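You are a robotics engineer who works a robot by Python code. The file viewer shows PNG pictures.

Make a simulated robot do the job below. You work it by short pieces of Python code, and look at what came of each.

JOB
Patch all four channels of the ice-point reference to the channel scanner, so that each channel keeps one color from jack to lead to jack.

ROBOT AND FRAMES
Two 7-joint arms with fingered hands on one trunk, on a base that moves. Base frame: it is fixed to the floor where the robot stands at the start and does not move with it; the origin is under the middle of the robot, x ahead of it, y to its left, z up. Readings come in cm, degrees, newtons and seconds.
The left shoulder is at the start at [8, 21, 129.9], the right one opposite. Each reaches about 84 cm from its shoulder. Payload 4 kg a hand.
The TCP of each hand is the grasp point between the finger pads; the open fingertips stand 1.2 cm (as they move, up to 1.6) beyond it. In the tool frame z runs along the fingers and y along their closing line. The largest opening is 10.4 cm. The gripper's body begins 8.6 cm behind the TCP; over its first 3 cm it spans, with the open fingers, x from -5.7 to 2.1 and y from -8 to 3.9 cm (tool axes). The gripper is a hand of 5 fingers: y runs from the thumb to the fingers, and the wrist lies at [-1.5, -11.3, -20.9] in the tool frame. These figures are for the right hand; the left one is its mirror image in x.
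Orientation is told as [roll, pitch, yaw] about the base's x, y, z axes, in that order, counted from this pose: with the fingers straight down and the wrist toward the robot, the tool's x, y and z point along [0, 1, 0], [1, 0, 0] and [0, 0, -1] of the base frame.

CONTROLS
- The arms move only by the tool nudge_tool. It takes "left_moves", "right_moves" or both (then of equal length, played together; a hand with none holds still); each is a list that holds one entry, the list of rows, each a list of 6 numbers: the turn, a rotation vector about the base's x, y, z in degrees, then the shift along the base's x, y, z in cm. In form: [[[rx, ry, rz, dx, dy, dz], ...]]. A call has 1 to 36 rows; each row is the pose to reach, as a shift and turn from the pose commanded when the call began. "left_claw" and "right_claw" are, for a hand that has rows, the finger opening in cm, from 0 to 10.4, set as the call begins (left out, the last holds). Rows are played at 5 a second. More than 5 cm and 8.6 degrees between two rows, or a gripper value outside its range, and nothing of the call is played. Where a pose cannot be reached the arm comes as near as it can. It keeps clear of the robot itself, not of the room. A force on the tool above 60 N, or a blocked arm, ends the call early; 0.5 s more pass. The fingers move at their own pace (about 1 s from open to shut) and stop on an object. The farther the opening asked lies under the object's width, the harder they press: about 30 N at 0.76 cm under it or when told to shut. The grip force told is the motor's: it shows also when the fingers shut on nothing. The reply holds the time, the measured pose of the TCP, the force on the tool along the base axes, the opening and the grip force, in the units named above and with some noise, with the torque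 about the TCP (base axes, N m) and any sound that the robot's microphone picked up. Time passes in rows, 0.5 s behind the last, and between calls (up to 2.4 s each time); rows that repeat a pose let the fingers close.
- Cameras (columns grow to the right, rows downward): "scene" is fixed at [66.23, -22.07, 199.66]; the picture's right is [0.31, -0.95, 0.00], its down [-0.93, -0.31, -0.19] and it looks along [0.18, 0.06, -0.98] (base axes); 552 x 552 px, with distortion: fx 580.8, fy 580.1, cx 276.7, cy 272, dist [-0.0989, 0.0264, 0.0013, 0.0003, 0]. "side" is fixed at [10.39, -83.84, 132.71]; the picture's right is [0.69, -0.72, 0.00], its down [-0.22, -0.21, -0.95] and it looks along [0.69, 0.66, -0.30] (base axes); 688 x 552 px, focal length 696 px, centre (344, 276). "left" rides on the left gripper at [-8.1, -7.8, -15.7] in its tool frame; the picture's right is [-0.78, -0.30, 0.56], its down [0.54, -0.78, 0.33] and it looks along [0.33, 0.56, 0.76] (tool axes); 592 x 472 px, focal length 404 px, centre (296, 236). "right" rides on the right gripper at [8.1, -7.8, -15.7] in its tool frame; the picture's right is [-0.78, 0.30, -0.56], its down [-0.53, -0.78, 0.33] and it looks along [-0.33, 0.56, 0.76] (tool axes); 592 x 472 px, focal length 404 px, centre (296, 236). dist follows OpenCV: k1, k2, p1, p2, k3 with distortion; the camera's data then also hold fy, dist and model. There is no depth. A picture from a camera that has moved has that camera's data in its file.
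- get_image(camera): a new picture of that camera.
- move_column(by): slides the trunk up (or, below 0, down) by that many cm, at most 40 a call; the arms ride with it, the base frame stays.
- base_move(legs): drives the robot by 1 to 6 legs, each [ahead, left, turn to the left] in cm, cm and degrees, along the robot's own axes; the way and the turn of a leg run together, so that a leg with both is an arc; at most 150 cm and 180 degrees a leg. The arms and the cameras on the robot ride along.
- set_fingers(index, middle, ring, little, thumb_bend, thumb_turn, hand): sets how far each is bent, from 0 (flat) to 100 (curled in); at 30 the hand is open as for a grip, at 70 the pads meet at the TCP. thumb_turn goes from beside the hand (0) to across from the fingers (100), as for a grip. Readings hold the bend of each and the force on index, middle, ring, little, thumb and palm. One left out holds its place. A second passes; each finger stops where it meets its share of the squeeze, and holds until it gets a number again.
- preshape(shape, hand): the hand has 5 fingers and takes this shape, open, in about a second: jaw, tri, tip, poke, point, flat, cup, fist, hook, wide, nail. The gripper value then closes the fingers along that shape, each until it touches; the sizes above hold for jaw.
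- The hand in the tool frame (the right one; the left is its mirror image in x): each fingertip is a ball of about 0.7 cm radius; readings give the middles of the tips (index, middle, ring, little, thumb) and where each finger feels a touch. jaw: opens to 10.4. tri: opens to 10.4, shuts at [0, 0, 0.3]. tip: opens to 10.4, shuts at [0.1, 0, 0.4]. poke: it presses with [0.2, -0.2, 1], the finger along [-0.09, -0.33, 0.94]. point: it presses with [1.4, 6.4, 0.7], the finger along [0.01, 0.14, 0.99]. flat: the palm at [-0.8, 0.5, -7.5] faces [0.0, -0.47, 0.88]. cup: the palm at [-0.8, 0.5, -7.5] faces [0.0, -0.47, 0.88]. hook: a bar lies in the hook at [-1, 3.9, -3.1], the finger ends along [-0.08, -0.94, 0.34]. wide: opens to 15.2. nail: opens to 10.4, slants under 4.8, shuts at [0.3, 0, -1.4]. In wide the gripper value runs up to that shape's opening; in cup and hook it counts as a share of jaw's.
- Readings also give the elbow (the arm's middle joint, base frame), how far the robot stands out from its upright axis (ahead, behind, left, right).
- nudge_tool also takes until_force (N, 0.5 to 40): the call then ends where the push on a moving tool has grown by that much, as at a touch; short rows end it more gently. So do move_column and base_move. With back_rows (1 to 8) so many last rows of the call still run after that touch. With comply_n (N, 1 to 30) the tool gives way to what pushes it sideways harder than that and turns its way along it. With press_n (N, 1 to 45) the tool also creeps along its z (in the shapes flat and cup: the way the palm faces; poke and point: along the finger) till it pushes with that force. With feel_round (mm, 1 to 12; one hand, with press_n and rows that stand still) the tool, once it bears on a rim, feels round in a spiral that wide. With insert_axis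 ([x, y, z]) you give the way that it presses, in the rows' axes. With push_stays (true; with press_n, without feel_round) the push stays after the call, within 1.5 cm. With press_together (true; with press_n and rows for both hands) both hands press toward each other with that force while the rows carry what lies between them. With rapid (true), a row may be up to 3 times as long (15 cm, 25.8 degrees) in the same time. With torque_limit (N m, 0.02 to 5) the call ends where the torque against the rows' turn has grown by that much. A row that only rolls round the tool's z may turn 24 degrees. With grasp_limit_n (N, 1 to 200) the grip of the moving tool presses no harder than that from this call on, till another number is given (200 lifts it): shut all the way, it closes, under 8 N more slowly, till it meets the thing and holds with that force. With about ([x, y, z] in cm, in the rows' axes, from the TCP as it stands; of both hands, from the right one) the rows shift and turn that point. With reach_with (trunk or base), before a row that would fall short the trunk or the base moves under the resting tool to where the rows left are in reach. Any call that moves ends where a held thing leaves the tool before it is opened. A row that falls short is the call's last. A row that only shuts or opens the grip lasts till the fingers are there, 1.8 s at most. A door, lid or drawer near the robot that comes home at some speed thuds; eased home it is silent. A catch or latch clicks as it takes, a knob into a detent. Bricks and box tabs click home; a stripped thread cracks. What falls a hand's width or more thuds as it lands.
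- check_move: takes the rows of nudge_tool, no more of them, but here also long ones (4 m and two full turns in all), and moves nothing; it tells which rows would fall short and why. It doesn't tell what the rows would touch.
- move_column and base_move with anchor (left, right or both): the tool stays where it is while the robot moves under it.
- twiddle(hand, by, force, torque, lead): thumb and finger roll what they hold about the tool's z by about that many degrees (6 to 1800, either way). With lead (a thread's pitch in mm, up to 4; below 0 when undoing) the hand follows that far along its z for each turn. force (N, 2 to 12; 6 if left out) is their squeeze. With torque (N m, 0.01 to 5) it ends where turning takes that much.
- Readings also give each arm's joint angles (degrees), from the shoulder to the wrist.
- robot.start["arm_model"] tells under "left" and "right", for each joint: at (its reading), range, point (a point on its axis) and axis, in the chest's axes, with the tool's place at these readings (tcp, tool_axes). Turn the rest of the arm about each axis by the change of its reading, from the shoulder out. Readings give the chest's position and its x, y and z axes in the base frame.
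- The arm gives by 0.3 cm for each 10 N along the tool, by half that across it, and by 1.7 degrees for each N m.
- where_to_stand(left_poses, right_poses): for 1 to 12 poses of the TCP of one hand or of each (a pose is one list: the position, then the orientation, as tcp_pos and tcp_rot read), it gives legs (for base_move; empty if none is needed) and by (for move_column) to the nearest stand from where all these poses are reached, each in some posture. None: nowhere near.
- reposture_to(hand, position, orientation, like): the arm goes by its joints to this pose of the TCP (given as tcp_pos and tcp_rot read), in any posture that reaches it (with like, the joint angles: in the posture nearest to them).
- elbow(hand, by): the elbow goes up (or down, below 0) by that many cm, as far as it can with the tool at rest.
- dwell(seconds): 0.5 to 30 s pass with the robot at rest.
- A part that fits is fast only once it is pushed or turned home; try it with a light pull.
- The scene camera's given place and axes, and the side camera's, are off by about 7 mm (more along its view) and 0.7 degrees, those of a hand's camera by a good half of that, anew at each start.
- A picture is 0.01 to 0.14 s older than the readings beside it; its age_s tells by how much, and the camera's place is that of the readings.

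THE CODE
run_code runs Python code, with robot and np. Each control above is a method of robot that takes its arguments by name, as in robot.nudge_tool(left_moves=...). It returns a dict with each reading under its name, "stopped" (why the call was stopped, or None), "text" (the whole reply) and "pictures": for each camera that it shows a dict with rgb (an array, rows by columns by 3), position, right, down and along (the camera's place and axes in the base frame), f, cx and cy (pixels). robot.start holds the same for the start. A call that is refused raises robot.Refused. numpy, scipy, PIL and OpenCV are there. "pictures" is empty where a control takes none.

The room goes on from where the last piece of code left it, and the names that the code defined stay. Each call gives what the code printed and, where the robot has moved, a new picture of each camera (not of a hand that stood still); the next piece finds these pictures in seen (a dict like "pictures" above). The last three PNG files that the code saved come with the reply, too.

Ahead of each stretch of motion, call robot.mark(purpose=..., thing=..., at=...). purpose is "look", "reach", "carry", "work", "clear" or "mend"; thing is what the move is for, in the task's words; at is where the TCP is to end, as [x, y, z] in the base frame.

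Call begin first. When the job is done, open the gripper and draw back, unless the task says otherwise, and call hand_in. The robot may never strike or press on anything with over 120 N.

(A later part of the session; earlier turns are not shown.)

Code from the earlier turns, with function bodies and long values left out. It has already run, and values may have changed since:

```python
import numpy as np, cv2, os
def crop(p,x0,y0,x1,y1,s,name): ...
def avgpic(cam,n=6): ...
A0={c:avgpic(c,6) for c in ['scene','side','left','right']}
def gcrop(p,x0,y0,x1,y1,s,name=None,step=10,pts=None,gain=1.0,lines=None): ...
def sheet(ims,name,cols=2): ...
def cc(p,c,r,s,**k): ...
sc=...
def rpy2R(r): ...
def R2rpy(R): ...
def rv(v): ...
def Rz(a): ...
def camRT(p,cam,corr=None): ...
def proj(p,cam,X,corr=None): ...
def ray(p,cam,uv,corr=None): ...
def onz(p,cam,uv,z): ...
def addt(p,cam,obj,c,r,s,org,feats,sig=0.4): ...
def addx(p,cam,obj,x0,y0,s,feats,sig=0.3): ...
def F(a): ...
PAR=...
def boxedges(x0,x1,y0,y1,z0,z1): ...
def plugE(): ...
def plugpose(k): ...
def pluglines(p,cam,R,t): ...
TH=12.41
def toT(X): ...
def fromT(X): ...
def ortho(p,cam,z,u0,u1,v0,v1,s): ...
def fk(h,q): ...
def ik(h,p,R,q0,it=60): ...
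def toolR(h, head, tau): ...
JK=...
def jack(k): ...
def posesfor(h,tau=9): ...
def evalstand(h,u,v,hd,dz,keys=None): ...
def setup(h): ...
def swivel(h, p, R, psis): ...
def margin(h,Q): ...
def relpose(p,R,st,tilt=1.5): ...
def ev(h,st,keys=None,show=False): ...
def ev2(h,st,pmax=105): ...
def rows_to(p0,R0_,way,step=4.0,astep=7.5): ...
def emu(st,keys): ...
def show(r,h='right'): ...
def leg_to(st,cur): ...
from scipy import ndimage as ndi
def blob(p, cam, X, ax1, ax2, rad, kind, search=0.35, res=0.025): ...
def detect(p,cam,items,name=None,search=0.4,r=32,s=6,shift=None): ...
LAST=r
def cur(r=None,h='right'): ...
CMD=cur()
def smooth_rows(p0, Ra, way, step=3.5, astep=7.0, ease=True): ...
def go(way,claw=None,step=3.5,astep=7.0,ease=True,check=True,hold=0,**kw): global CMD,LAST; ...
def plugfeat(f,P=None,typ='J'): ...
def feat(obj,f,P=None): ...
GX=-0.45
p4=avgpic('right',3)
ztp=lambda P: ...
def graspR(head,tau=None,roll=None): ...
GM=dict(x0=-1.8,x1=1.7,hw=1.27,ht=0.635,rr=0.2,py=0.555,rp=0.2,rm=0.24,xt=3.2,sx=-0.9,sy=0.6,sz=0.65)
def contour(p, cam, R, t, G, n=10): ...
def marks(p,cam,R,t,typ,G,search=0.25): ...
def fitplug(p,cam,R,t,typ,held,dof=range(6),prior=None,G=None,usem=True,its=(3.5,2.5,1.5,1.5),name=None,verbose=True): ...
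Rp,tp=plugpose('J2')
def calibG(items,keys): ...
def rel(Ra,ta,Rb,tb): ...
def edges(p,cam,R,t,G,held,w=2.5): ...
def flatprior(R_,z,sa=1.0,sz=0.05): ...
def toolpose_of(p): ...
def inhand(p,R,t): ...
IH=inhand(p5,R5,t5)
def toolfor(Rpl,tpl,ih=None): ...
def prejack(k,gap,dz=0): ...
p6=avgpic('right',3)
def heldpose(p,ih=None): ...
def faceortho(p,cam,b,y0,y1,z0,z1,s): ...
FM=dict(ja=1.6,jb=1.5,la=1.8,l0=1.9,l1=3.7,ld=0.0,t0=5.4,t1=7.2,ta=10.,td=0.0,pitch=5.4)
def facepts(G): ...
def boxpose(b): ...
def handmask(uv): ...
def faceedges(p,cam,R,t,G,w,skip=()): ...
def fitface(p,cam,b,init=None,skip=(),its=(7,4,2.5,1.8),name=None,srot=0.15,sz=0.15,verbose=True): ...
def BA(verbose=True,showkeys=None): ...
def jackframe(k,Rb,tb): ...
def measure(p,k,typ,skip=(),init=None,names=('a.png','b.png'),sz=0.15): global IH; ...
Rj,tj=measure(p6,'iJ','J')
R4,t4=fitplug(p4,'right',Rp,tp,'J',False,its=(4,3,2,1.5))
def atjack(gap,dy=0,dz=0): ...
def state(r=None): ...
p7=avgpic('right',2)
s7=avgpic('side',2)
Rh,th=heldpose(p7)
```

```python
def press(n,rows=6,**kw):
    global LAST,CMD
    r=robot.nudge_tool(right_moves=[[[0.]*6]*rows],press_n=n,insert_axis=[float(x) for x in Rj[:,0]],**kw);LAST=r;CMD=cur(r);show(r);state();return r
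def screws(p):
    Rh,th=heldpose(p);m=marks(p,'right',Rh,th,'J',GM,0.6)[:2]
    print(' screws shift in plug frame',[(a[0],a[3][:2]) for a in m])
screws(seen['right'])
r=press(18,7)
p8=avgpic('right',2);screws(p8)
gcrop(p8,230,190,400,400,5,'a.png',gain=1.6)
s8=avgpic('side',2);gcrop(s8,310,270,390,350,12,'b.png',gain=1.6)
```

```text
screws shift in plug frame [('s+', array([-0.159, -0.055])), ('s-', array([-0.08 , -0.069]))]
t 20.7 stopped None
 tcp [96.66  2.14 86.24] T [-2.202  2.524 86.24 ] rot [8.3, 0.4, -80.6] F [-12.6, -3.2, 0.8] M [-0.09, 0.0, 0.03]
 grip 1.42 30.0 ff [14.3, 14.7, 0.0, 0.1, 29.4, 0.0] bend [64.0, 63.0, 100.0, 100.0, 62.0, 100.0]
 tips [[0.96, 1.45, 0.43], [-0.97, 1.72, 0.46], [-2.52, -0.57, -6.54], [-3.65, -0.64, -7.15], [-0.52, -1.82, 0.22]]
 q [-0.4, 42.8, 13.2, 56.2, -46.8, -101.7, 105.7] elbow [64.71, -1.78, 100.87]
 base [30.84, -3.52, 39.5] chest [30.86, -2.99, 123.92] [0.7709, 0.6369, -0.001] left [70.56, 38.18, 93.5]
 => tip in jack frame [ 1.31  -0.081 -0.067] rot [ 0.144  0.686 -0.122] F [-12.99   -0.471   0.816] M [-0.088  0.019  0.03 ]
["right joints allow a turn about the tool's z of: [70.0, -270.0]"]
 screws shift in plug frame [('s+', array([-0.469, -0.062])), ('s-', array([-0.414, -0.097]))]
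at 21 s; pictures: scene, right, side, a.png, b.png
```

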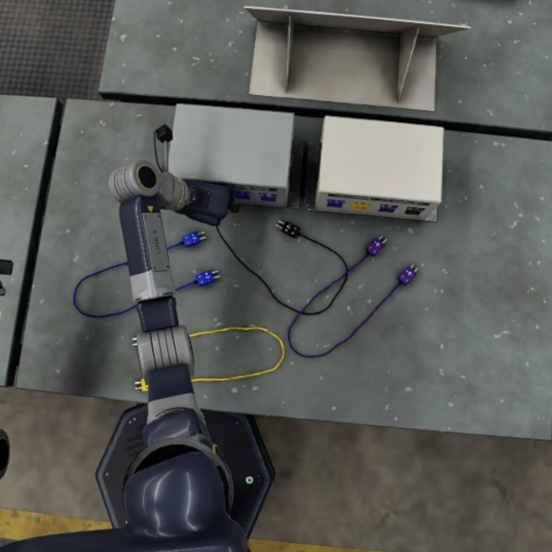

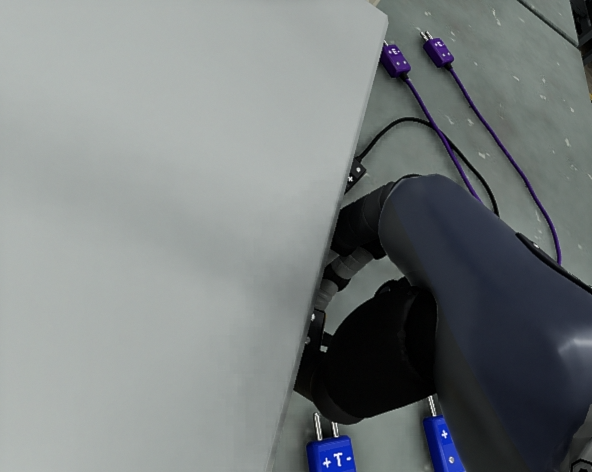

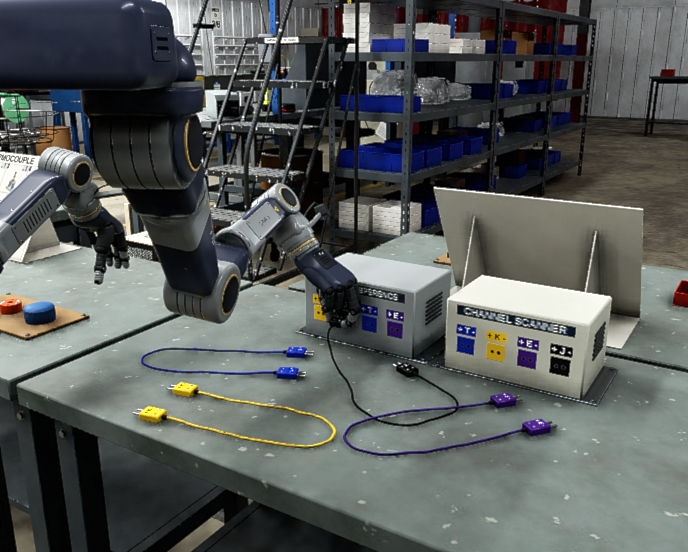

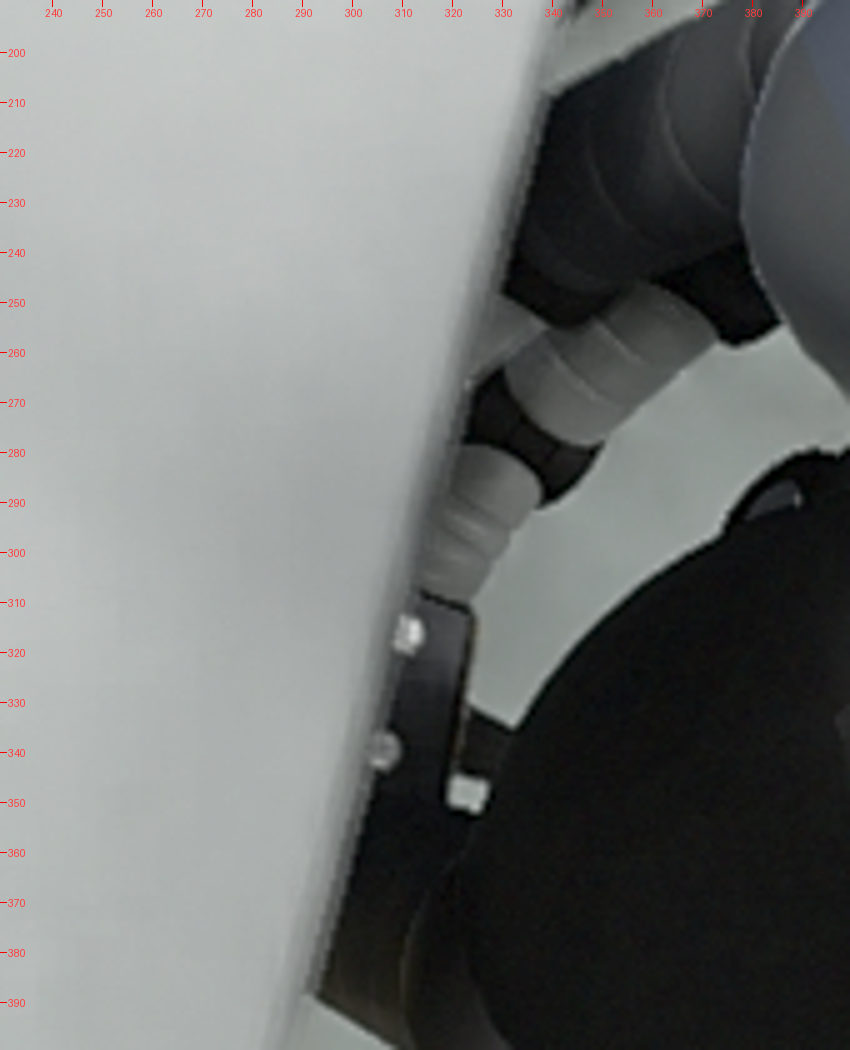

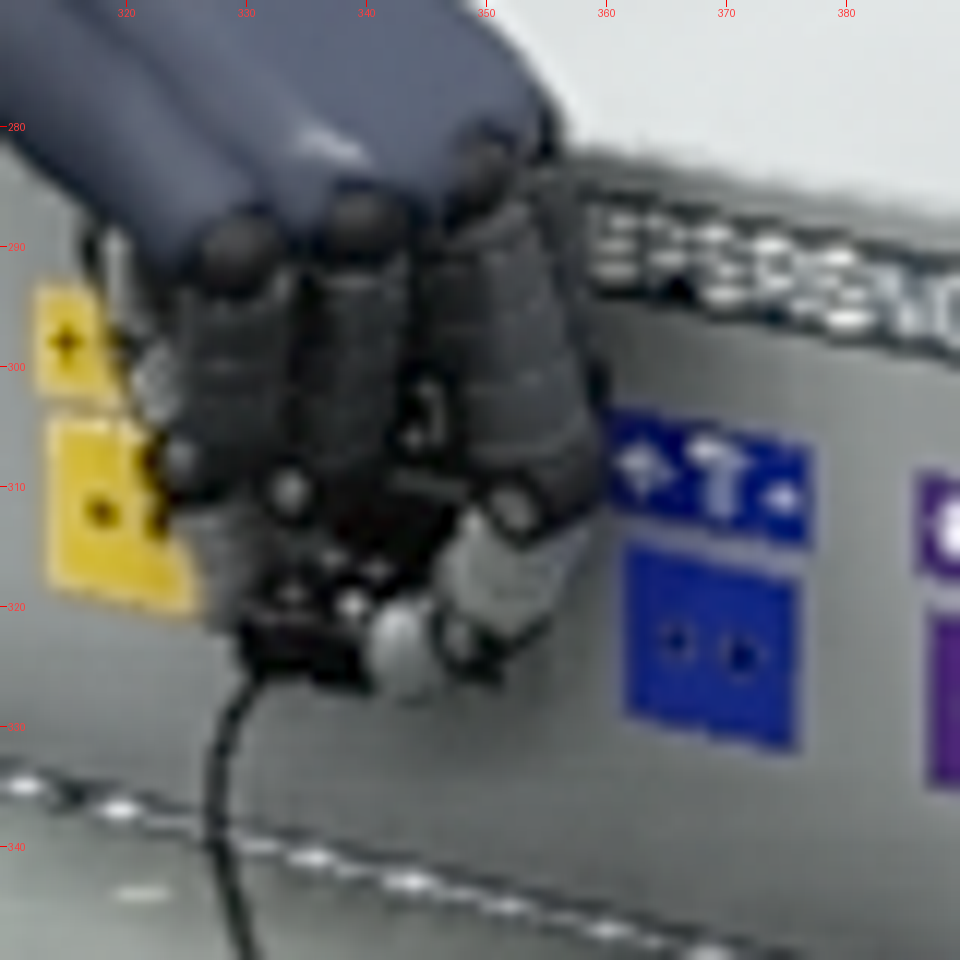

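```python
def topedge(p,b,vs,rr=0.3):
    # u of the box's front face from the silhouette of its top front edge (camera above the box)
    Rb,tb=boxpose(b);ztop=PAR['box'][5]-PAR['box'][2];img=p['rgb'].astype(np.float32).mean(2);o=[]
    for v in vs:
        us=np.arange(-0.8,0.8,0.005);X=np.c_[us,np.full(len(us),v),np.full(len(us),ztop-rr)]@Rb.T+tb
        q=proj(p,'right',X);pr=ndi.map_coordinates(img,[q[:,1],q[:,0]],order=3,mode='nearest');g=np.gradient(ndi.gaussian_filter1d(pr,2))
        k=g.argmax();o.append((round(v,1),round(us[k],3),round(g[k],1)))
    return o
def screwpos(p):
    Rh,th=heldpose(p);m=marks(p,'right',Rh,th,'J',GM,0.7)[:2]
    return [Rj.T@(onz(p,'right',a[2],tj[2]+0.63)-tj) for a in m]
for pp in(p7,p8):
    print(topedge(pp,'ice',np.arange(-2,6.1,1.0)));print(screwpos(pp), Rj.T@(camRT(pp,'right')[1]-tj))
print(Rj.T@(tj-jack('iJ')))
Rh,th=Rj,tj+Rj@[-1.7,0,0]
gcrop(s8,320,300,365,335,26,'b.png',gain=1.8,pts=[proj(s8,'side',jack('iJ')+Rj@[-2.6-d,y,0.63])[0] for y in(0.6,-0.6) for d in(0,0.6)])
```

```text
[(np.float64(-2.0), np.float64(0.01), np.float32(5.0)), (np.float64(-1.0), np.float64(-0.58), np.float32(6.8)), (np.float64(0.0), np.float64(-0.6), np.float32(19.8)), (np.float64(1.0), np.float64(0.01), np.float32(3.6)), (np.float64(2.0), np.float64(0.0), np.float32(4.0)), (np.float64(3.0), np.float64(0.19), np.float32(4.1)), (np.float64(4.0), np.float64(0.19), np.float32(3.3)), (np.float64(5.0), np.float64(-0.42), np.float32(8.0)), (np.float64(6.0), np.float64(-0.41), np.float32(17.8))]
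[array([-4.632,  0.627,  0.636]), array([-4.622, -0.569,  0.635])] [ 1.956  7.144 17.991]
[(np.float64(-2.0), np.float64(0.075), np.float32(3.8)), (np.float64(-1.0), np.float64(0.175), np.float32(5.3)), (np.float64(0.0), np.float64(-0.55), np.float32(4.9)), (np.float64(1.0), np.float64(0.165), np.float32(4.0)), (np.float64(2.0), np.float64(0.165), np.float32(3.3)), (np.float64(3.0), np.float64(0.3), np.float32(2.6)), (np.float64(4.0), np.float64(0.29), np.float32(2.6)), (np.float64(5.0), np.float64(0.0), np.float32(9.6)), (np.float64(6.0), np.float64(0.035), np.float32(3.8))]
[array([-2.848,  0.588,  0.634]), array([-2.793, -0.638,  0.633])] [ 4.438  7.098 17.985]
[0.018 0.002 0.19 ]
at 21 s; pictures: b.png
```

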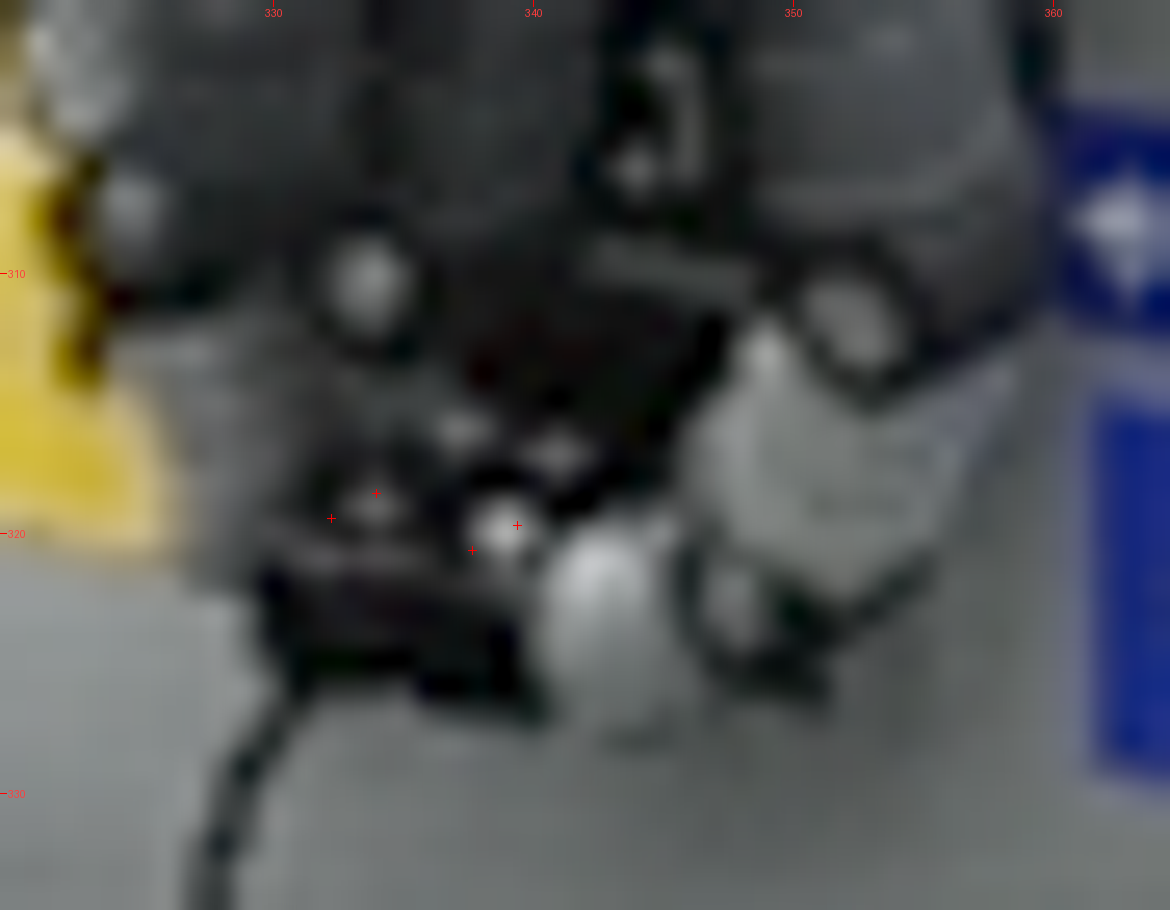

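```python
pt,Rt=toolpose_of(p8);print(toT(pt),R2rpy(Rt))
r=robot.dwell(seconds=0.5);LAST=r;show(r);state()
p9=avgpic('right',2);print(screwpos(p9))
```

```text
[[-1.826  2.624 86.203]] [  8.579   0.391 -80.542]
t 21.4 stopped None
 tcp [96.72  2.01 86.13] T [-2.171  2.384 86.13 ] rot [8.3, 0.4, -80.6] F [-14.1, -4.4, -0.8] M [0.05, 0.03, -0.22]
 grip 1.31 30.1 ff [24.8, 13.0, 0.1, 0.0, 33.6, 0.0] bend [64.0, 64.0, 100.0, 100.0, 62.0, 100.0]
 tips [[1.5, 1.3, 0.44], [-1.01, 1.63, 0.29], [-2.52, -0.57, -6.54], [-3.65, -0.64, -7.15], [-0.36, -1.86, 0.33]]
 q [-0.3, 42.7, 13.2, 56.4, -46.8, -101.7, 105.6] elbow [64.71, -1.78, 100.87]
 base [30.85, -3.52, 39.5] chest [30.89, -2.99, 123.92] [0.7711, 0.6368, -0.0012] left [70.56, 38.15, 93.51]
 => tip in jack frame [ 1.341 -0.221 -0.177] rot [ 0.144  0.686 -0.122] F [-14.712  -1.326  -0.782] M [ 0.055  0.019 -0.22 ]
[]
[array([-2.607,  0.116,  0.633]), array([-0.566,  0.379,  0.631])]
at 21 s; pictures: scene, side
```

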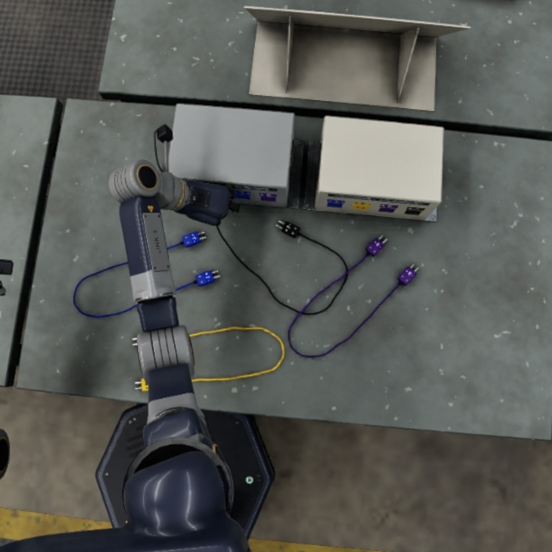

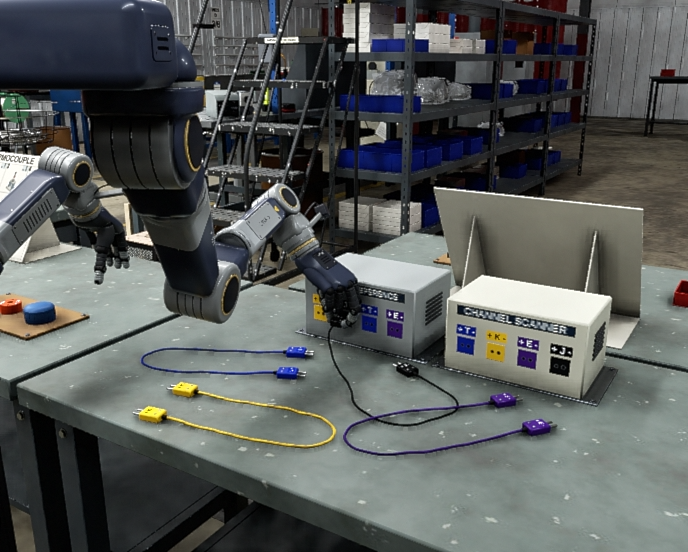

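```python
pt,Rt=toolpose_of(p9);print(toT(pt),R2rpy(Rt))
print(topedge(p9,'ice',np.arange(-2,6.1,1.0)))
sheet([gcrop(pp,250,190,400,400,5,gain=1.7) for pp in(p8,p9)],'a.png',2)
s9=avgpic('side',3)
sheet([gcrop(pp,320,290,365,335,18,gain=1.8,pts=[proj(s8,'side',jack('iJ')+Rj@[-2.6-d,y,0.63])[0] for y in(0.6,-0.6) for d in(0,0.6)]) for pp in (s8,s9)],'b.png',2)
c9=avgpic('scene',3);gcrop(c9,180,175,260,250,12,'c.png',gain=1.7)
```

```text
[[-2.005  2.372 86.038]] [  8.352   0.457 -80.767]
[(np.float64(-2.0), np.float64(-0.08), np.float32(8.2)), (np.float64(-1.0), np.float64(-0.085), np.float32(11.0)), (np.float64(0.0), np.float64(-0.39), np.float32(7.2)), (np.float64(1.0), np.float64(-0.075), np.float32(6.7)), (np.float64(2.0), np.float64(-0.075), np.float32(6.3)), (np.float64(3.0), np.float64(-0.085), np.float32(6.8)), (np.float64(4.0), np.float64(-0.075), np.float32(3.7)), (np.float64(5.0), np.float64(-0.075), np.float32(4.1)), (np.float64(6.0), np.float64(-0.07), np.float32(8.7))]
at 21 s; pictures: a.png, b.png, c.png
```

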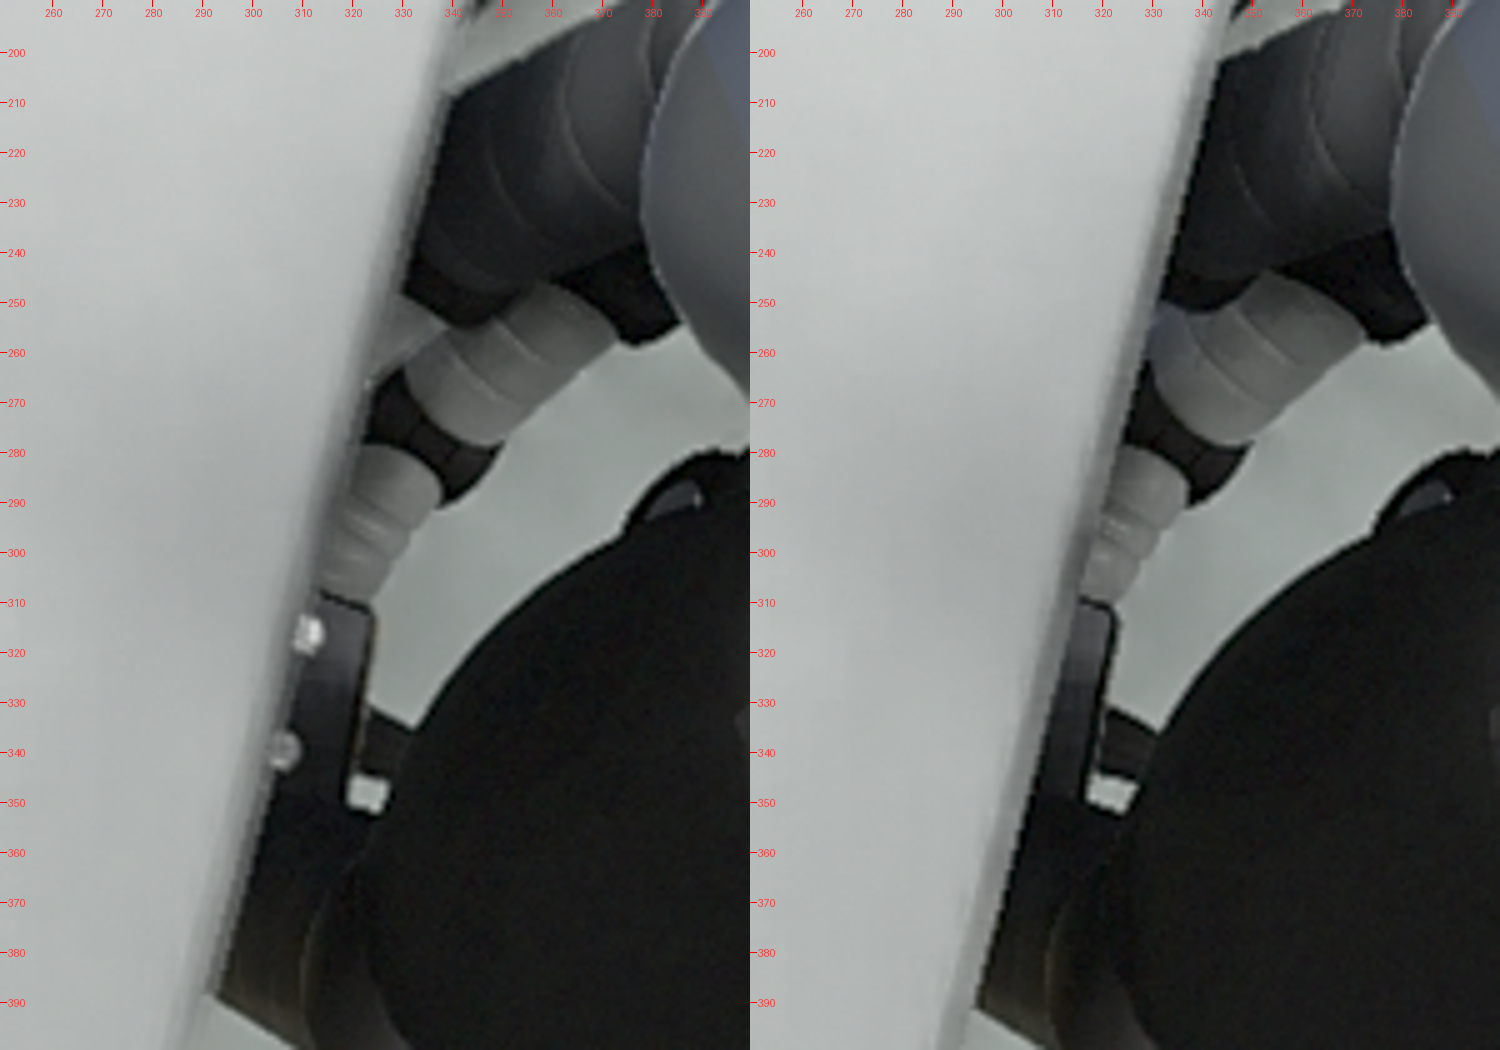

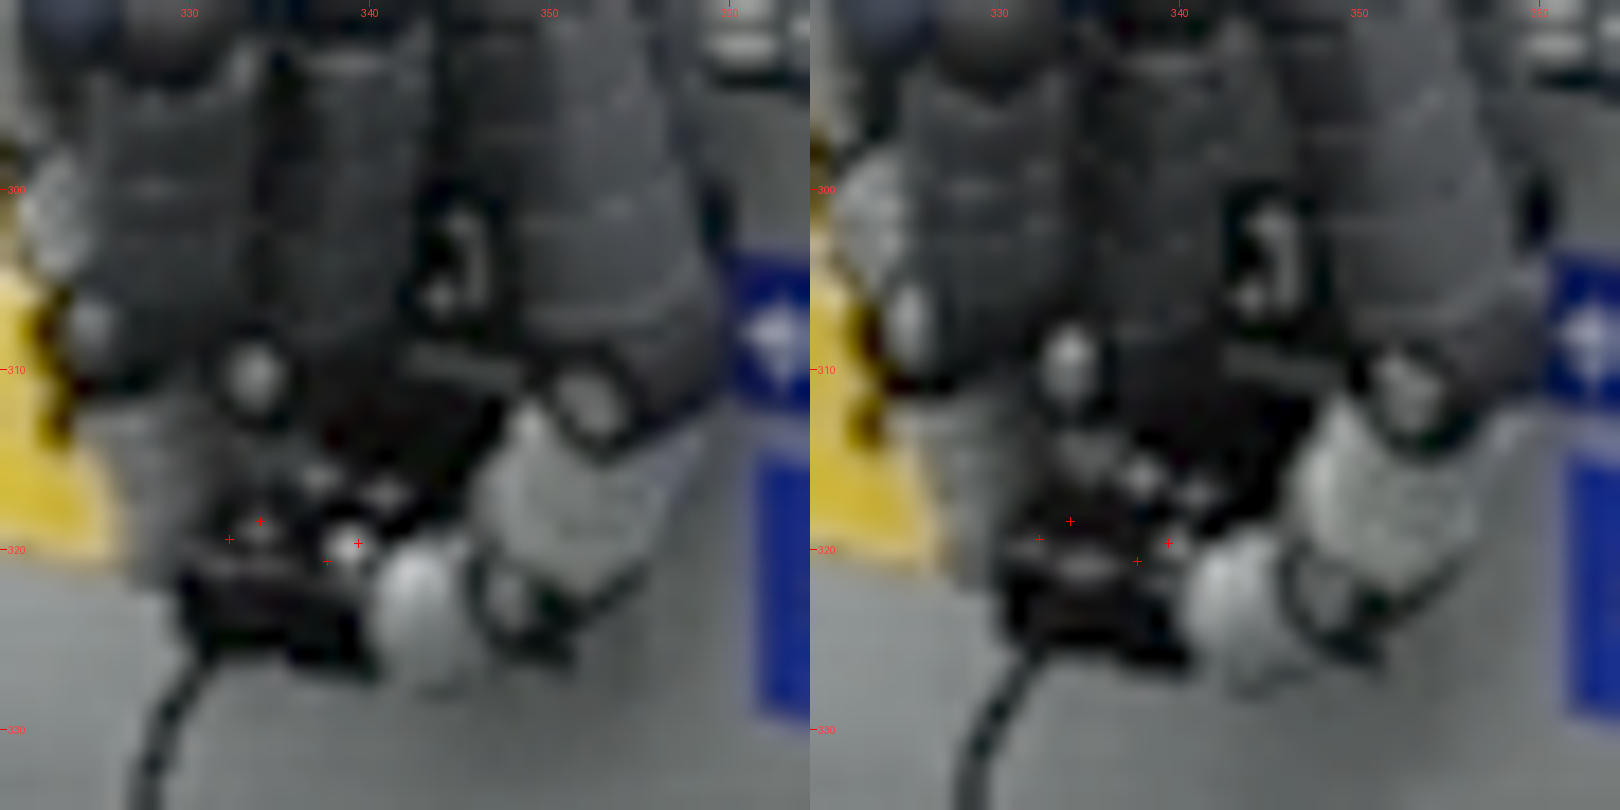

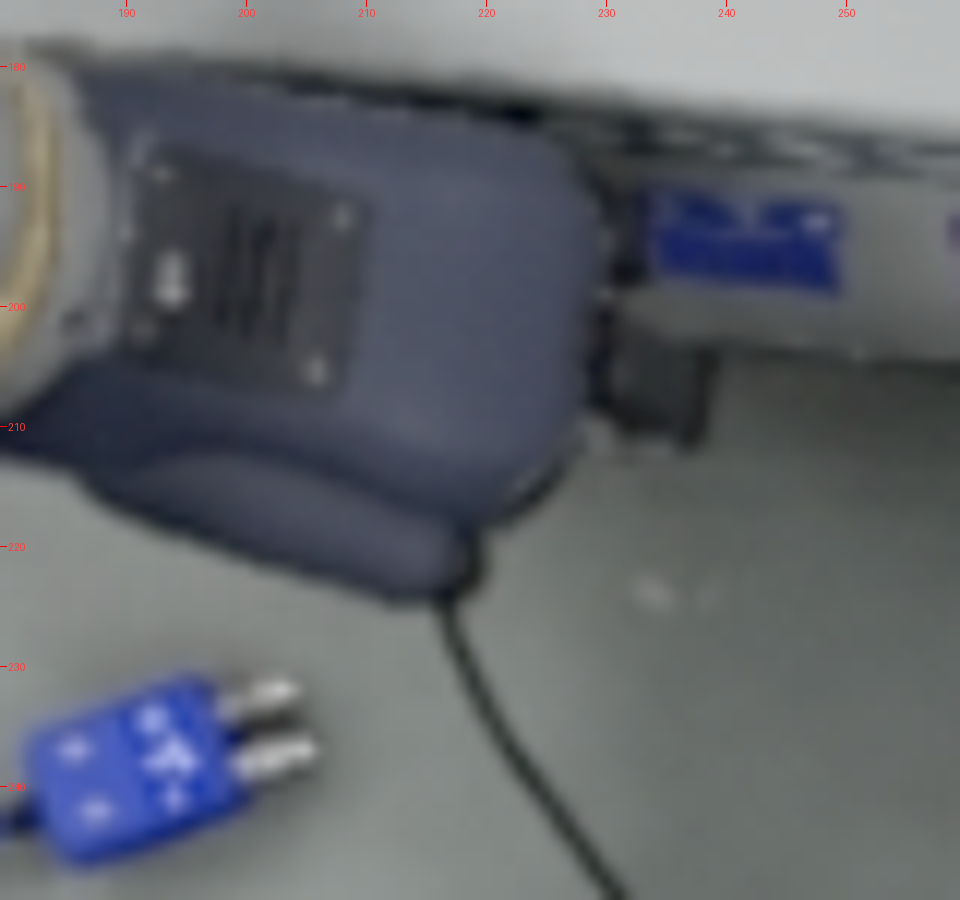

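```python
def backedge(p,ys=(-0.9,-0.75,-0.6,0.62,0.7)):
    Rc,tc=camRT(p,'right');c=Rj.T@(tc-tj);o=[]
    img=p['rgb'].astype(np.float32)
    for y in ys:
        us=np.arange(-7.5,-2.9,0.005);zc=GM['ht']-GM['rr'];X=np.c_[us,np.full(len(us),y),np.full(len(us),zc)]@Rj.T+tj
        q=proj(p,'right',X);pr=ndi.map_coordinates(img.min(2),[q[:,1],q[:,0]],order=3,mode='nearest');g=-np.gradient(ndi.gaussian_filter1d(pr,6))
        e=toolpose_of(p);u0=(Rj.T@(e[0]+e[1]@(IH[1]+IH[0]@[-1.76,0,0])-tj))[0]
        g[np.abs(us-u0+0.2)>0.6]=0;k=g.argmax();th_=np.arctan2(c[0]-us[k],c[2]-zc)
        o.append(us[k]+GM['rr']/np.cos(th_)-GM['rr'])
    return np.array(o)
def sil(p,b,vs):
    Rb,tb=boxpose(b);ztop=PAR['box'][5]-PAR['box'][2];img=p['rgb'].astype(np.float32).mean(2);rr=0.3;o=[]
    for v in vs:
        us=np.arange(-0.35,0.5,0.005);X=np.c_[us,np.full(len(us),v),np.full(len(us),ztop-rr)]@Rb.T+tb
        q=proj(p,'right',X);pr=ndi.map_coordinates(img,[q[:,1],q[:,0]],order=3,mode='nearest');o.append(pr)
    return us,np.array(o)
import matplotlib;matplotlib.use('Agg');import matplotlib.pyplot as plt
fig,ax=plt.subplots(1,3,figsize=(16,5))
for a,pp in zip(ax,(p7,p8,p9)):
    print(backedge(pp));us,o=sil(pp,'ice',[-3,-2,-1,0,1,2,3,6]);a.plot(us,o.T);a.grid()
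plt.savefig('a.png');plt.close()
```

```text
Traceback (most recent call last):
  File "code33", line 18, in <module>
    import matplotlib;matplotlib.use('Agg');import matplotlib.pyplot as plt
    ^^^^^^^^^^^^^^^^^
ModuleNotFoundError: No module named 'matplotlib'
at 21 s; pictures: none, as the robot has not moved
```

```python
for pp in (p7,p8,p9):
    print(backedge(pp));us,o=sil(pp,'ice',[-3,-2,-1,0,1,2,3,6]);print(us[::10]);print(o[:,::10].round().astype(int))
```

```text
[-5.449 -5.454 -5.464 -5.499 -5.508]
[-0.35 -0.3  -0.25 -0.2  -0.15 -0.1  -0.05  0.    0.05  0.1   0.15  0.2   0.25  0.3   0.35  0.4   0.45]
[[ 96  95  96  96  96  97  97 108 146 149 152 159 174 178 184 183 184]
 [102 101 100  99  94  93  92 110 148 151 156 163 178 181 186 185 186]
 [ 76  80  87  89  90  91  89 110 145 147 152 164 178 182 186 187 186]
 [ 24  51  46  51  53  56  60 111 142 145 151 162 177 183 187 186 186]
 [ 88  89  90  92  93  92  94 110 141 145 149 165 176 185 188 189 188]
 [100  97  91  91  89  89  84 105 129 133 138 157 170 180 184 183 183]
 [ 89  86  84  84  84  82  77  88 106 111 123 153 153 174 176 176 177]
 [176 160 176 196 183 166 191  88 118 130 138 157 163 175 177 177 178]]
[-3.575 -3.59  -3.595 -3.69  -3.695]
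[-0.35 -0.3  -0.25 -0.2  -0.15 -0.1  -0.05  0.    0.05  0.1   0.15  0.2   0.25  0.3   0.35  0.4   0.45]
[[ 73  78  85  95 100 102 103 105  98 110 114 130 147 150 160 167 171]
 [100  72  33   8  12  40  67  65  65  99 106 135 143 150 162 167 171]
 [ 21  29  42  39  39  39  39  35  36  73  75 123 133 144 158 164 168]
 [ 92  91  87  81  76  77  72  40  23  63  78 111 120 133 148 159 165]
 [  5   6   7   5   4   5   3   2  14  38  52  89 110 127 149 155 161]
 [  5   7   6   6   7   7   6   4  14  28  40  72  93 109 130 139 143]
 [ 31  25  28  27  29  40  48  48  49  49  56  68  89 107 123 134 137]
 [  4   4   3   3   5   6   6   3  33  47  74  84 106 125 132 138 138]]
[-3.595 -3.61  -3.62  -3.198 -4.037]
[-0.35 -0.3  -0.25 -0.2  -0.15 -0.1  -0.05  0.    0.05  0.1   0.15  0.2   0.25  0.3   0.35  0.4   0.45]
[[ 97 102 105 107 110 104 133 141 142 161 170 174 174 176 175 175 175]
 [ 16  20  18  35  69  70 142 135 142 159 169 176 175 176 176 176 177]
 [ 40  32  24  18  11  43 137 113 130 150 162 173 172 173 173 174 172]
 [ 95  81  75  80  79  44  93 101 112 142 157 167 167 167 167 169 169]
 [  7   5   3   4   2  10  70  69  84 115 142 153 159 160 161 162 162]
 [  5   6   5   5   2  10  67  63  74 110 128 141 144 147 147 148 149]
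 [ 32  28  32  13   2  13  66  62  69 107 123 132 136 138 138 140 140]
 [  1   3   3   2   3   6  84  88  93 125 132 135 140 141 142 141 142]]
at 21 s; pictures: none, as the robot has not moved
```

```python
r=press(24,5)
p10=avgpic('right',1)
def seat(p,b):
    us,o=sil(p,b,np.array([-3,-2,-1,0,1,2,3])+(1.5-JK[CURJ][1])*5.4-2.7)
    m=o.mean(0);g=np.gradient(ndi.gaussian_filter1d(m,2));k=np.where(g>0.55*g.max())[0][0]
    while k<len(g)-1 and g[k+1]>g[k]:k+=1
    be=backedge(p)[:3];print(' box edge',us[k].round(3),'back edge',be,'-> back of plug at',(np.median(be)-us[k]).round(3))
CURJ='iJ'
for pp in(p7,p8,p9,p10): seat(pp,'ice')
sheet([gcrop(pp,250,190,400,400,5,gain=1.7) for pp in(p9,p10)],'a.png',2)
```

```text
t 22.9 stopped None
 tcp [97.43  2.37 86.17] T [-1.4    2.583 86.17 ] rot [8.1, 0.5, -80.2] F [-18.1, -1.3, -0.8] M [-0.05, 0.08, -0.09]
 grip 1.47 30.0 ff [15.1, 13.2, 0.0, 0.0, 30.9, 0.0] bend [64.0, 64.0, 100.0, 100.0, 62.0, 100.0]
 tips [[0.47, 1.49, 0.31], [-1.01, 1.63, 0.29], [-2.52, -0.57, -6.54], [-3.65, -0.64, -7.15], [-0.38, -1.96, 0.27]]
 q [0.3, 44.3, 13.1, 53.7, -46.7, -100.7, 105.7] elbow [65.15, -1.59, 101.03]
 base [30.84, -3.52, 39.5] chest [30.77, -2.84, 124.04] [0.771, 0.6369, -0.0009] left [70.39, 38.2, 93.46]
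 => tip in jack frame [ 2.108  0.007 -0.15 ] rot [0.251 0.882 0.28 ] F [-17.968   2.548  -0.776] M [-0.032  0.089 -0.09 ]
["right joints allow a turn about the tool's z of: [60.0, -250.0]", 'heard: snap']
 box edge 0.005 back edge [-5.449 -5.454 -5.464] -> back of plug at -5.459
 box edge 0.075 back edge [-3.575 -3.59  -3.595] -> back of plug at -3.665
 box edge -0.08 back edge [-3.595 -3.61  -3.62 ] -> back of plug at -3.53
 box edge -0.015 back edge [-3.422 -3.412 -3.417] -> back of plug at -3.402
at 23 s; pictures: scene, right, side, a.png
```

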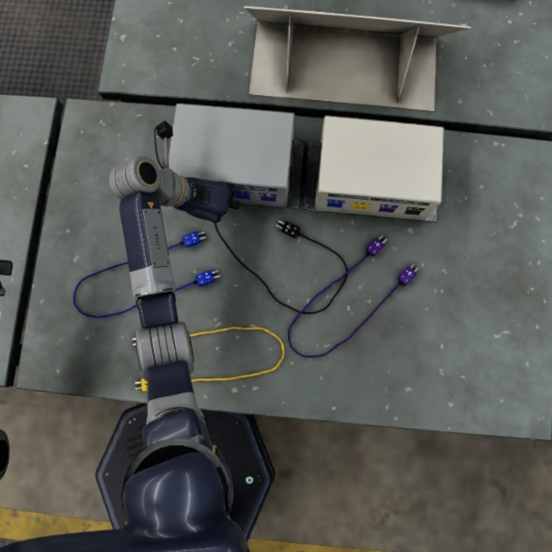

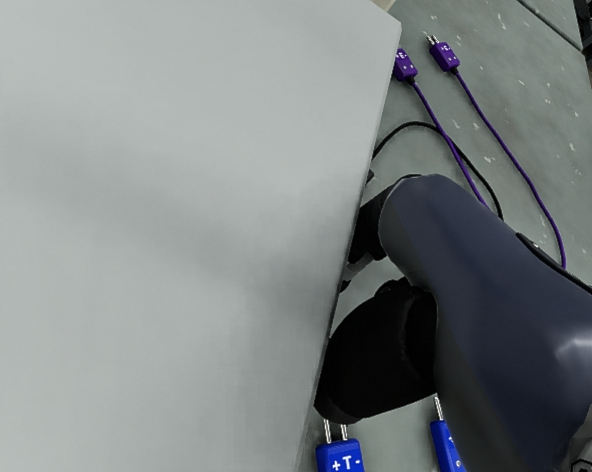

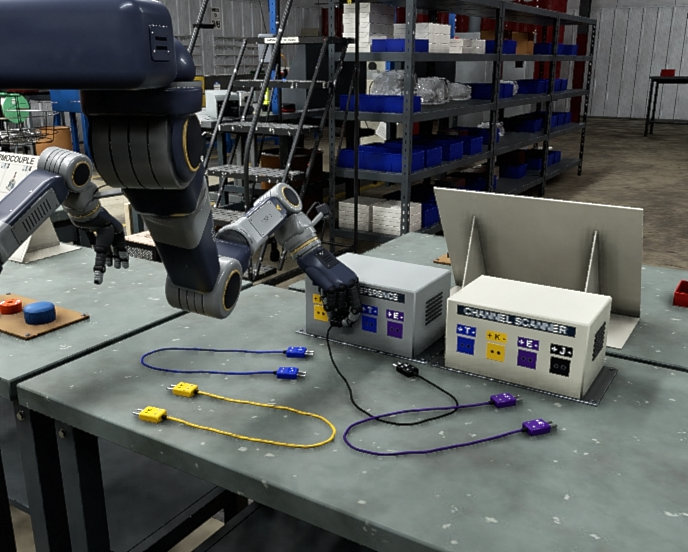

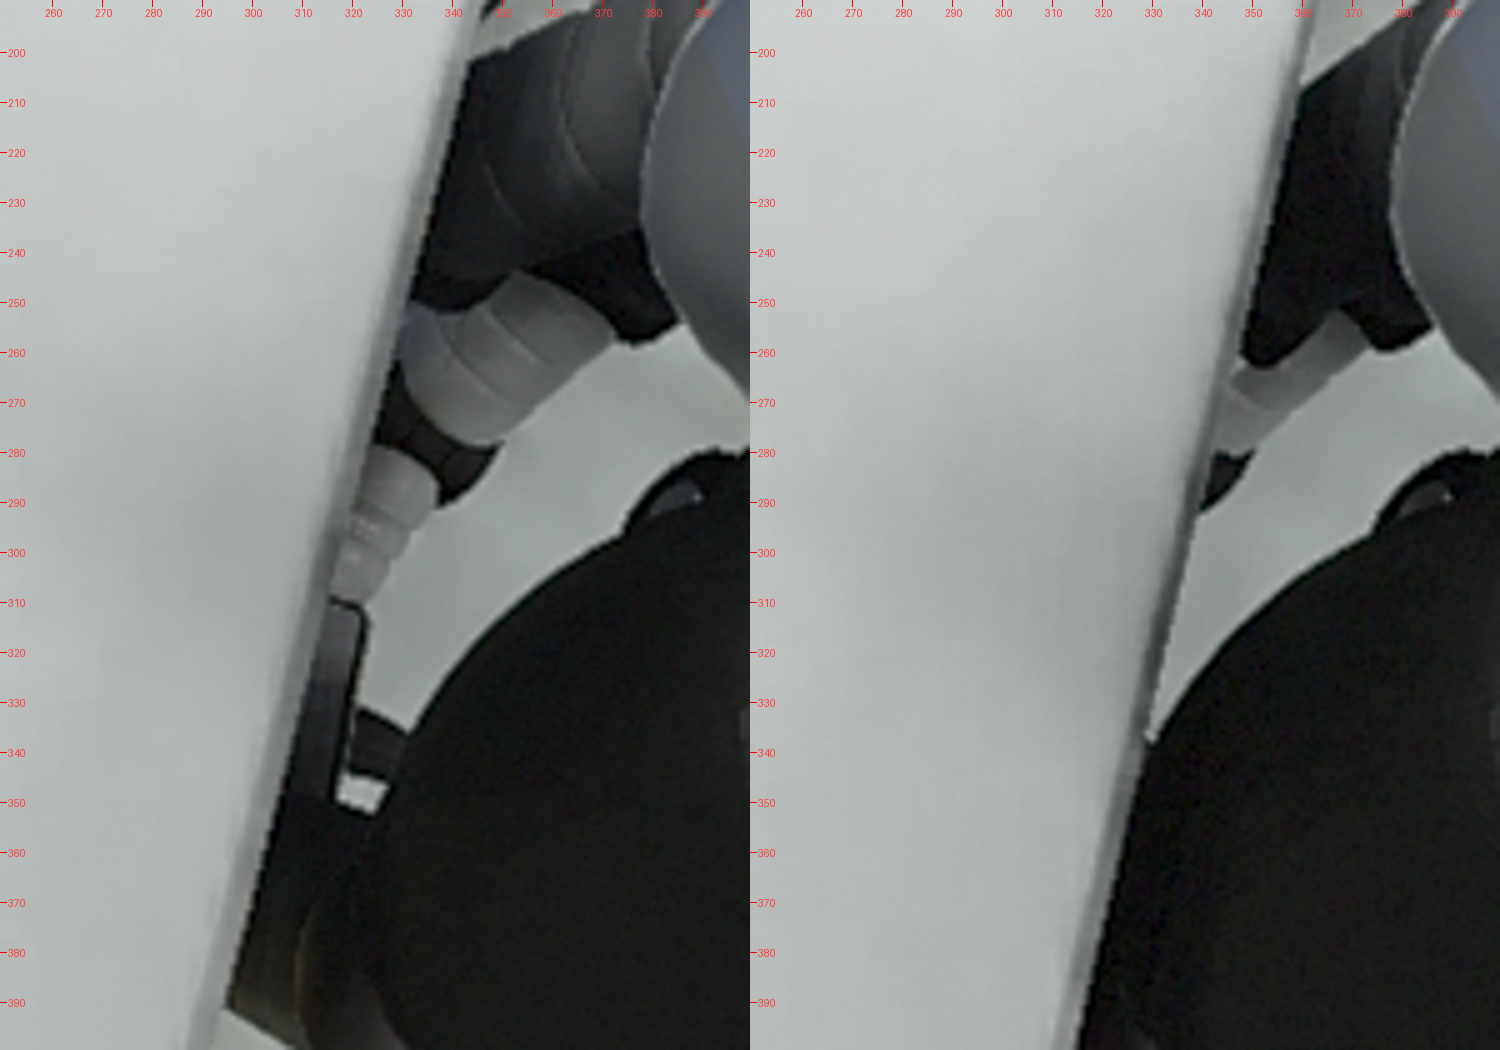

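```python
s10=avgpic('side',3)
sheet([gcrop(pp,320,290,365,335,18,gain=1.8,pts=[proj(s8,'side',jack('iJ')+Rj@[-2.6-d,y,0.63])[0] for y in(0.6,-0.6) for d in(0,0.6)]) for pp in (s9,s10)],'b.png',2)
```

```text
at 23 s; pictures: b.png
```

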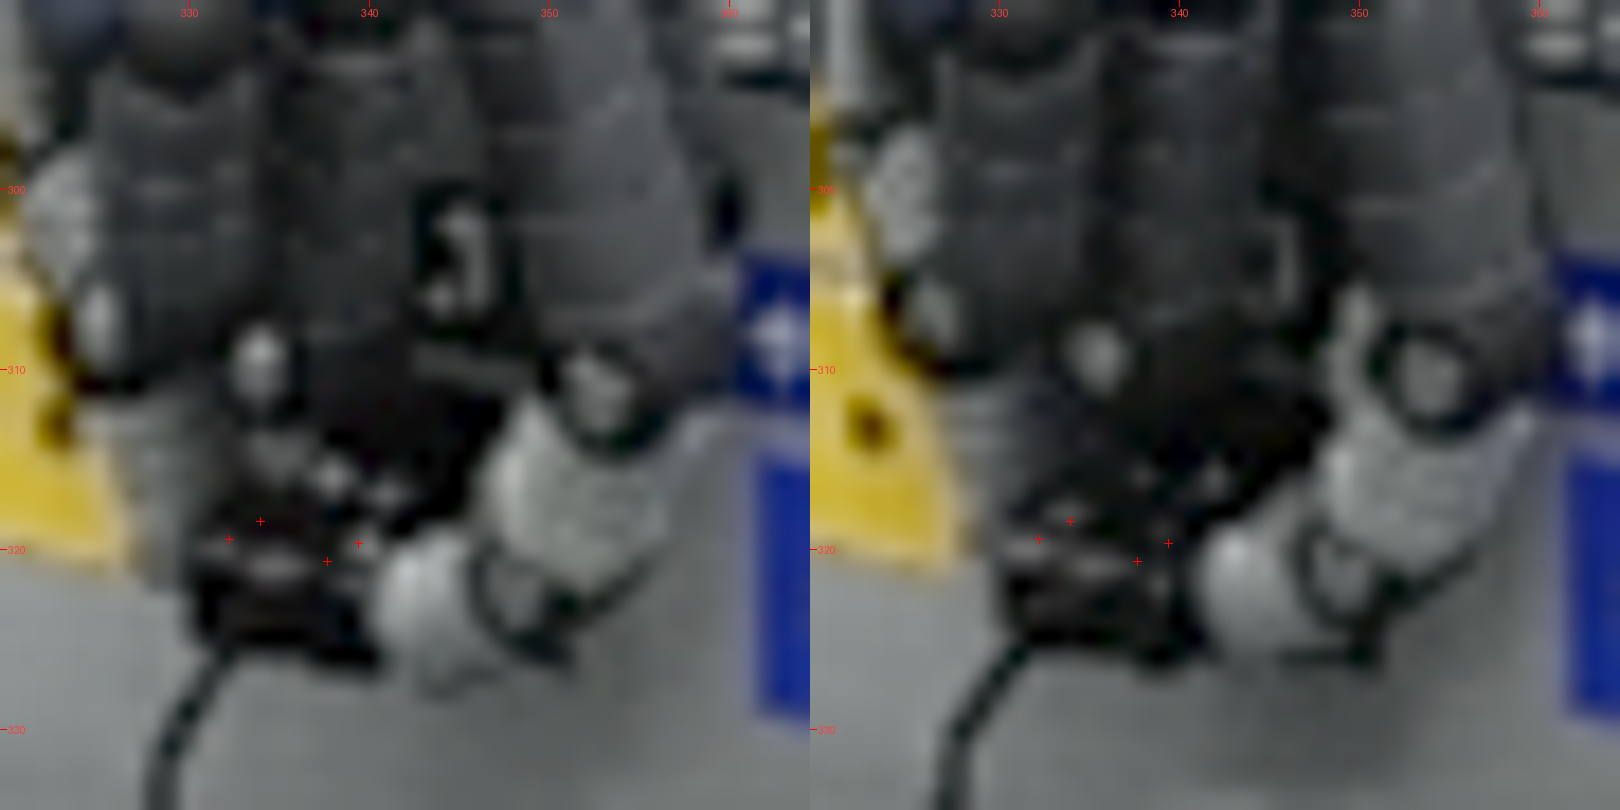

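```python
# template of a plug's top view, from the start picture, for finding moved plugs in the overhead picture
def patch(p,cam,x,y,h,res=0.1,z=None):
    z=PAR['zt'][0]+1.1 if z is None else z
    A,B=np.meshgrid(np.arange(-2.6,3.9,res),np.arange(-1.9,1.91,res),indexing='ij')
    X=np.c_[A.ravel(),B.ravel(),np.zeros(A.size)]@Rz(h).T+[x,y,z];q=proj(p,cam,X).astype(np.float32)
    return cv2.remap(p['rgb'].astype(np.float32),q[:,0].reshape(A.shape),q[:,1].reshape(A.shape),cv2.INTER_LINEAR)
TPL={k:patch(A0['scene'],'scene',*PAR[k]) for k in sc}
POSE={k:PAR[k].copy() for k in sc}
from scipy.optimize import minimize
def ncc(a,b):
    a=a-a.mean();b=b-b.mean();return float((a*b).sum()/np.sqrt((a*a).sum()*(b*b).sum()))
def locate(k,p,init=None,wide=False):
    x0=np.array(POSE[k] if init is None else init,float)
    f=lambda x:-ncc(patch(p,'scene',x[0],x[1],x[2]*10),TPL[k])
    c=[x0+[a,b,h] for a in((-1,-.5,0,.5,1) if wide else(0,)) for b in((-1,-.5,0,.5,1) if wide else(0,)) for h in(range(-30,31,10) if wide else(-8,0,8))]
    x0=min(c,key=lambda x:f(x*[1,1,.1]))*[1,1,.1]
    s=minimize(f,x0,method='Nelder-Mead',options=dict(initial_simplex=np.r_[[x0],x0+np.eye(3)*0.3],xatol=0.005,fatol=1e-5))
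    POSE[k]=s.x*[1,1,10];print(k,POSE[k],'T',toT([*POSE[k][:2],0])[0,:2],round(POSE[k][2]-TH,1),'ncc',round(-s.fun,3))
def plugpose(k): return Rz(POSE[k][2]),np.array([POSE[k][0],POSE[k][1],PAR['zt'][0]+0.635])
c10=avgpic('scene',3)
for k in('E1','E2','J1','T1','T2'): locate(k,c10,wide=True)
```

```text
E1 [ 99.302 -31.993 -28.588] T [ -6.957 -31.379] -41.0 ncc 0.979
E2 [ 95.352 -40.11  -26.993] T [-12.559 -38.458] -39.4 ncc 0.99
J1 [ 97.448 -13.755  79.638] T [ -4.848 -13.169] 67.2 ncc 0.969
T1 [ 89.049   5.627 -52.429] T [-8.885  7.565] -64.8 ncc 0.996
T2 [ 81.985   0.11  -52.087] T [-16.97    3.695] -64.5 ncc 0.989
at 23 s; pictures: none, as the robot has not moved
```

```python
def release(back=0.4):
    global LAST,CMD
    d=-Rj[:,0]*back
    r=robot.nudge_tool(right_moves=[[[0.,0.,0.,*map(float,d)]]]);LAST=r;CMD=cur(r)
    print('unloaded F',Rj.T@np.array(r['right_ft_force']),'T',toT(CMD[0])[0])
YAWOFF=-2.0
def pregrasp(k,h=6.5,back=1.0):
    Rp,tp=plugpose(k);return tp+Rp@[GX-back,0,0.7+h],graspR(POSE[k][2]+YAWOFF)
robot.mark(purpose='clear',thing='black plug in the ice-point reference',at=[float(x) for x in CMD[0]+Rj@[-4,0,3]])
release(0.4)
robot.mark(purpose='reach',thing='plug of the purple lead',at=[float(x) for x in plugpose('E1')[1]+[0,0,0.7]])
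p,R=CMD;pg=pregrasp('E1')
w1=(p+Rj@[-1.2,0,1.8],R);w2=(p+Rj@[-4.5,-3,4.5],rv([0,0,-4])@R)
r=go([w1,w2,pg],claw=3.9,step=3.8)
```

```text
unloaded F [-11.92    1.652  -0.284] T [-1.446  2.654 86.16 ]
rows 12 err [ 0.652 -0.141 -0.084] [-0.525 -0.503  0.72 ]
t 26.4 stopped None
 tcp [ 98.68 -31.44  87.74] T [ -7.445 -30.706  87.74 ] rot [8.7, -2.7, -119.9] F [0.2, 1.2, 0.4] M [0.0, 0.0, 0.02]
 grip 4.01 0.0 ff [0.0, 0.0, 0.0, 0.1, 0.0, 0.0] bend [55.0, 55.0, 95.0, 96.0, 54.0, 100.0]
 tips [[0.93, 2.7, 0.47], [-0.85, 2.77, 0.29], [-2.56, -0.67, -5.71], [-3.61, -0.82, -6.14], [-0.05, -2.8, 0.39]]
 q [34.9, 49.2, 22.7, 49.1, -57.8, -98.7, 104.9] elbow [71.74, -11.73, 102.99]
 base [30.84, -3.52, 39.5] chest [30.97, -2.8, 123.92] [0.7709, 0.6369, -0.0027] left [70.46, 38.15, 93.41]
at 26 s; pictures: scene, right, side
```

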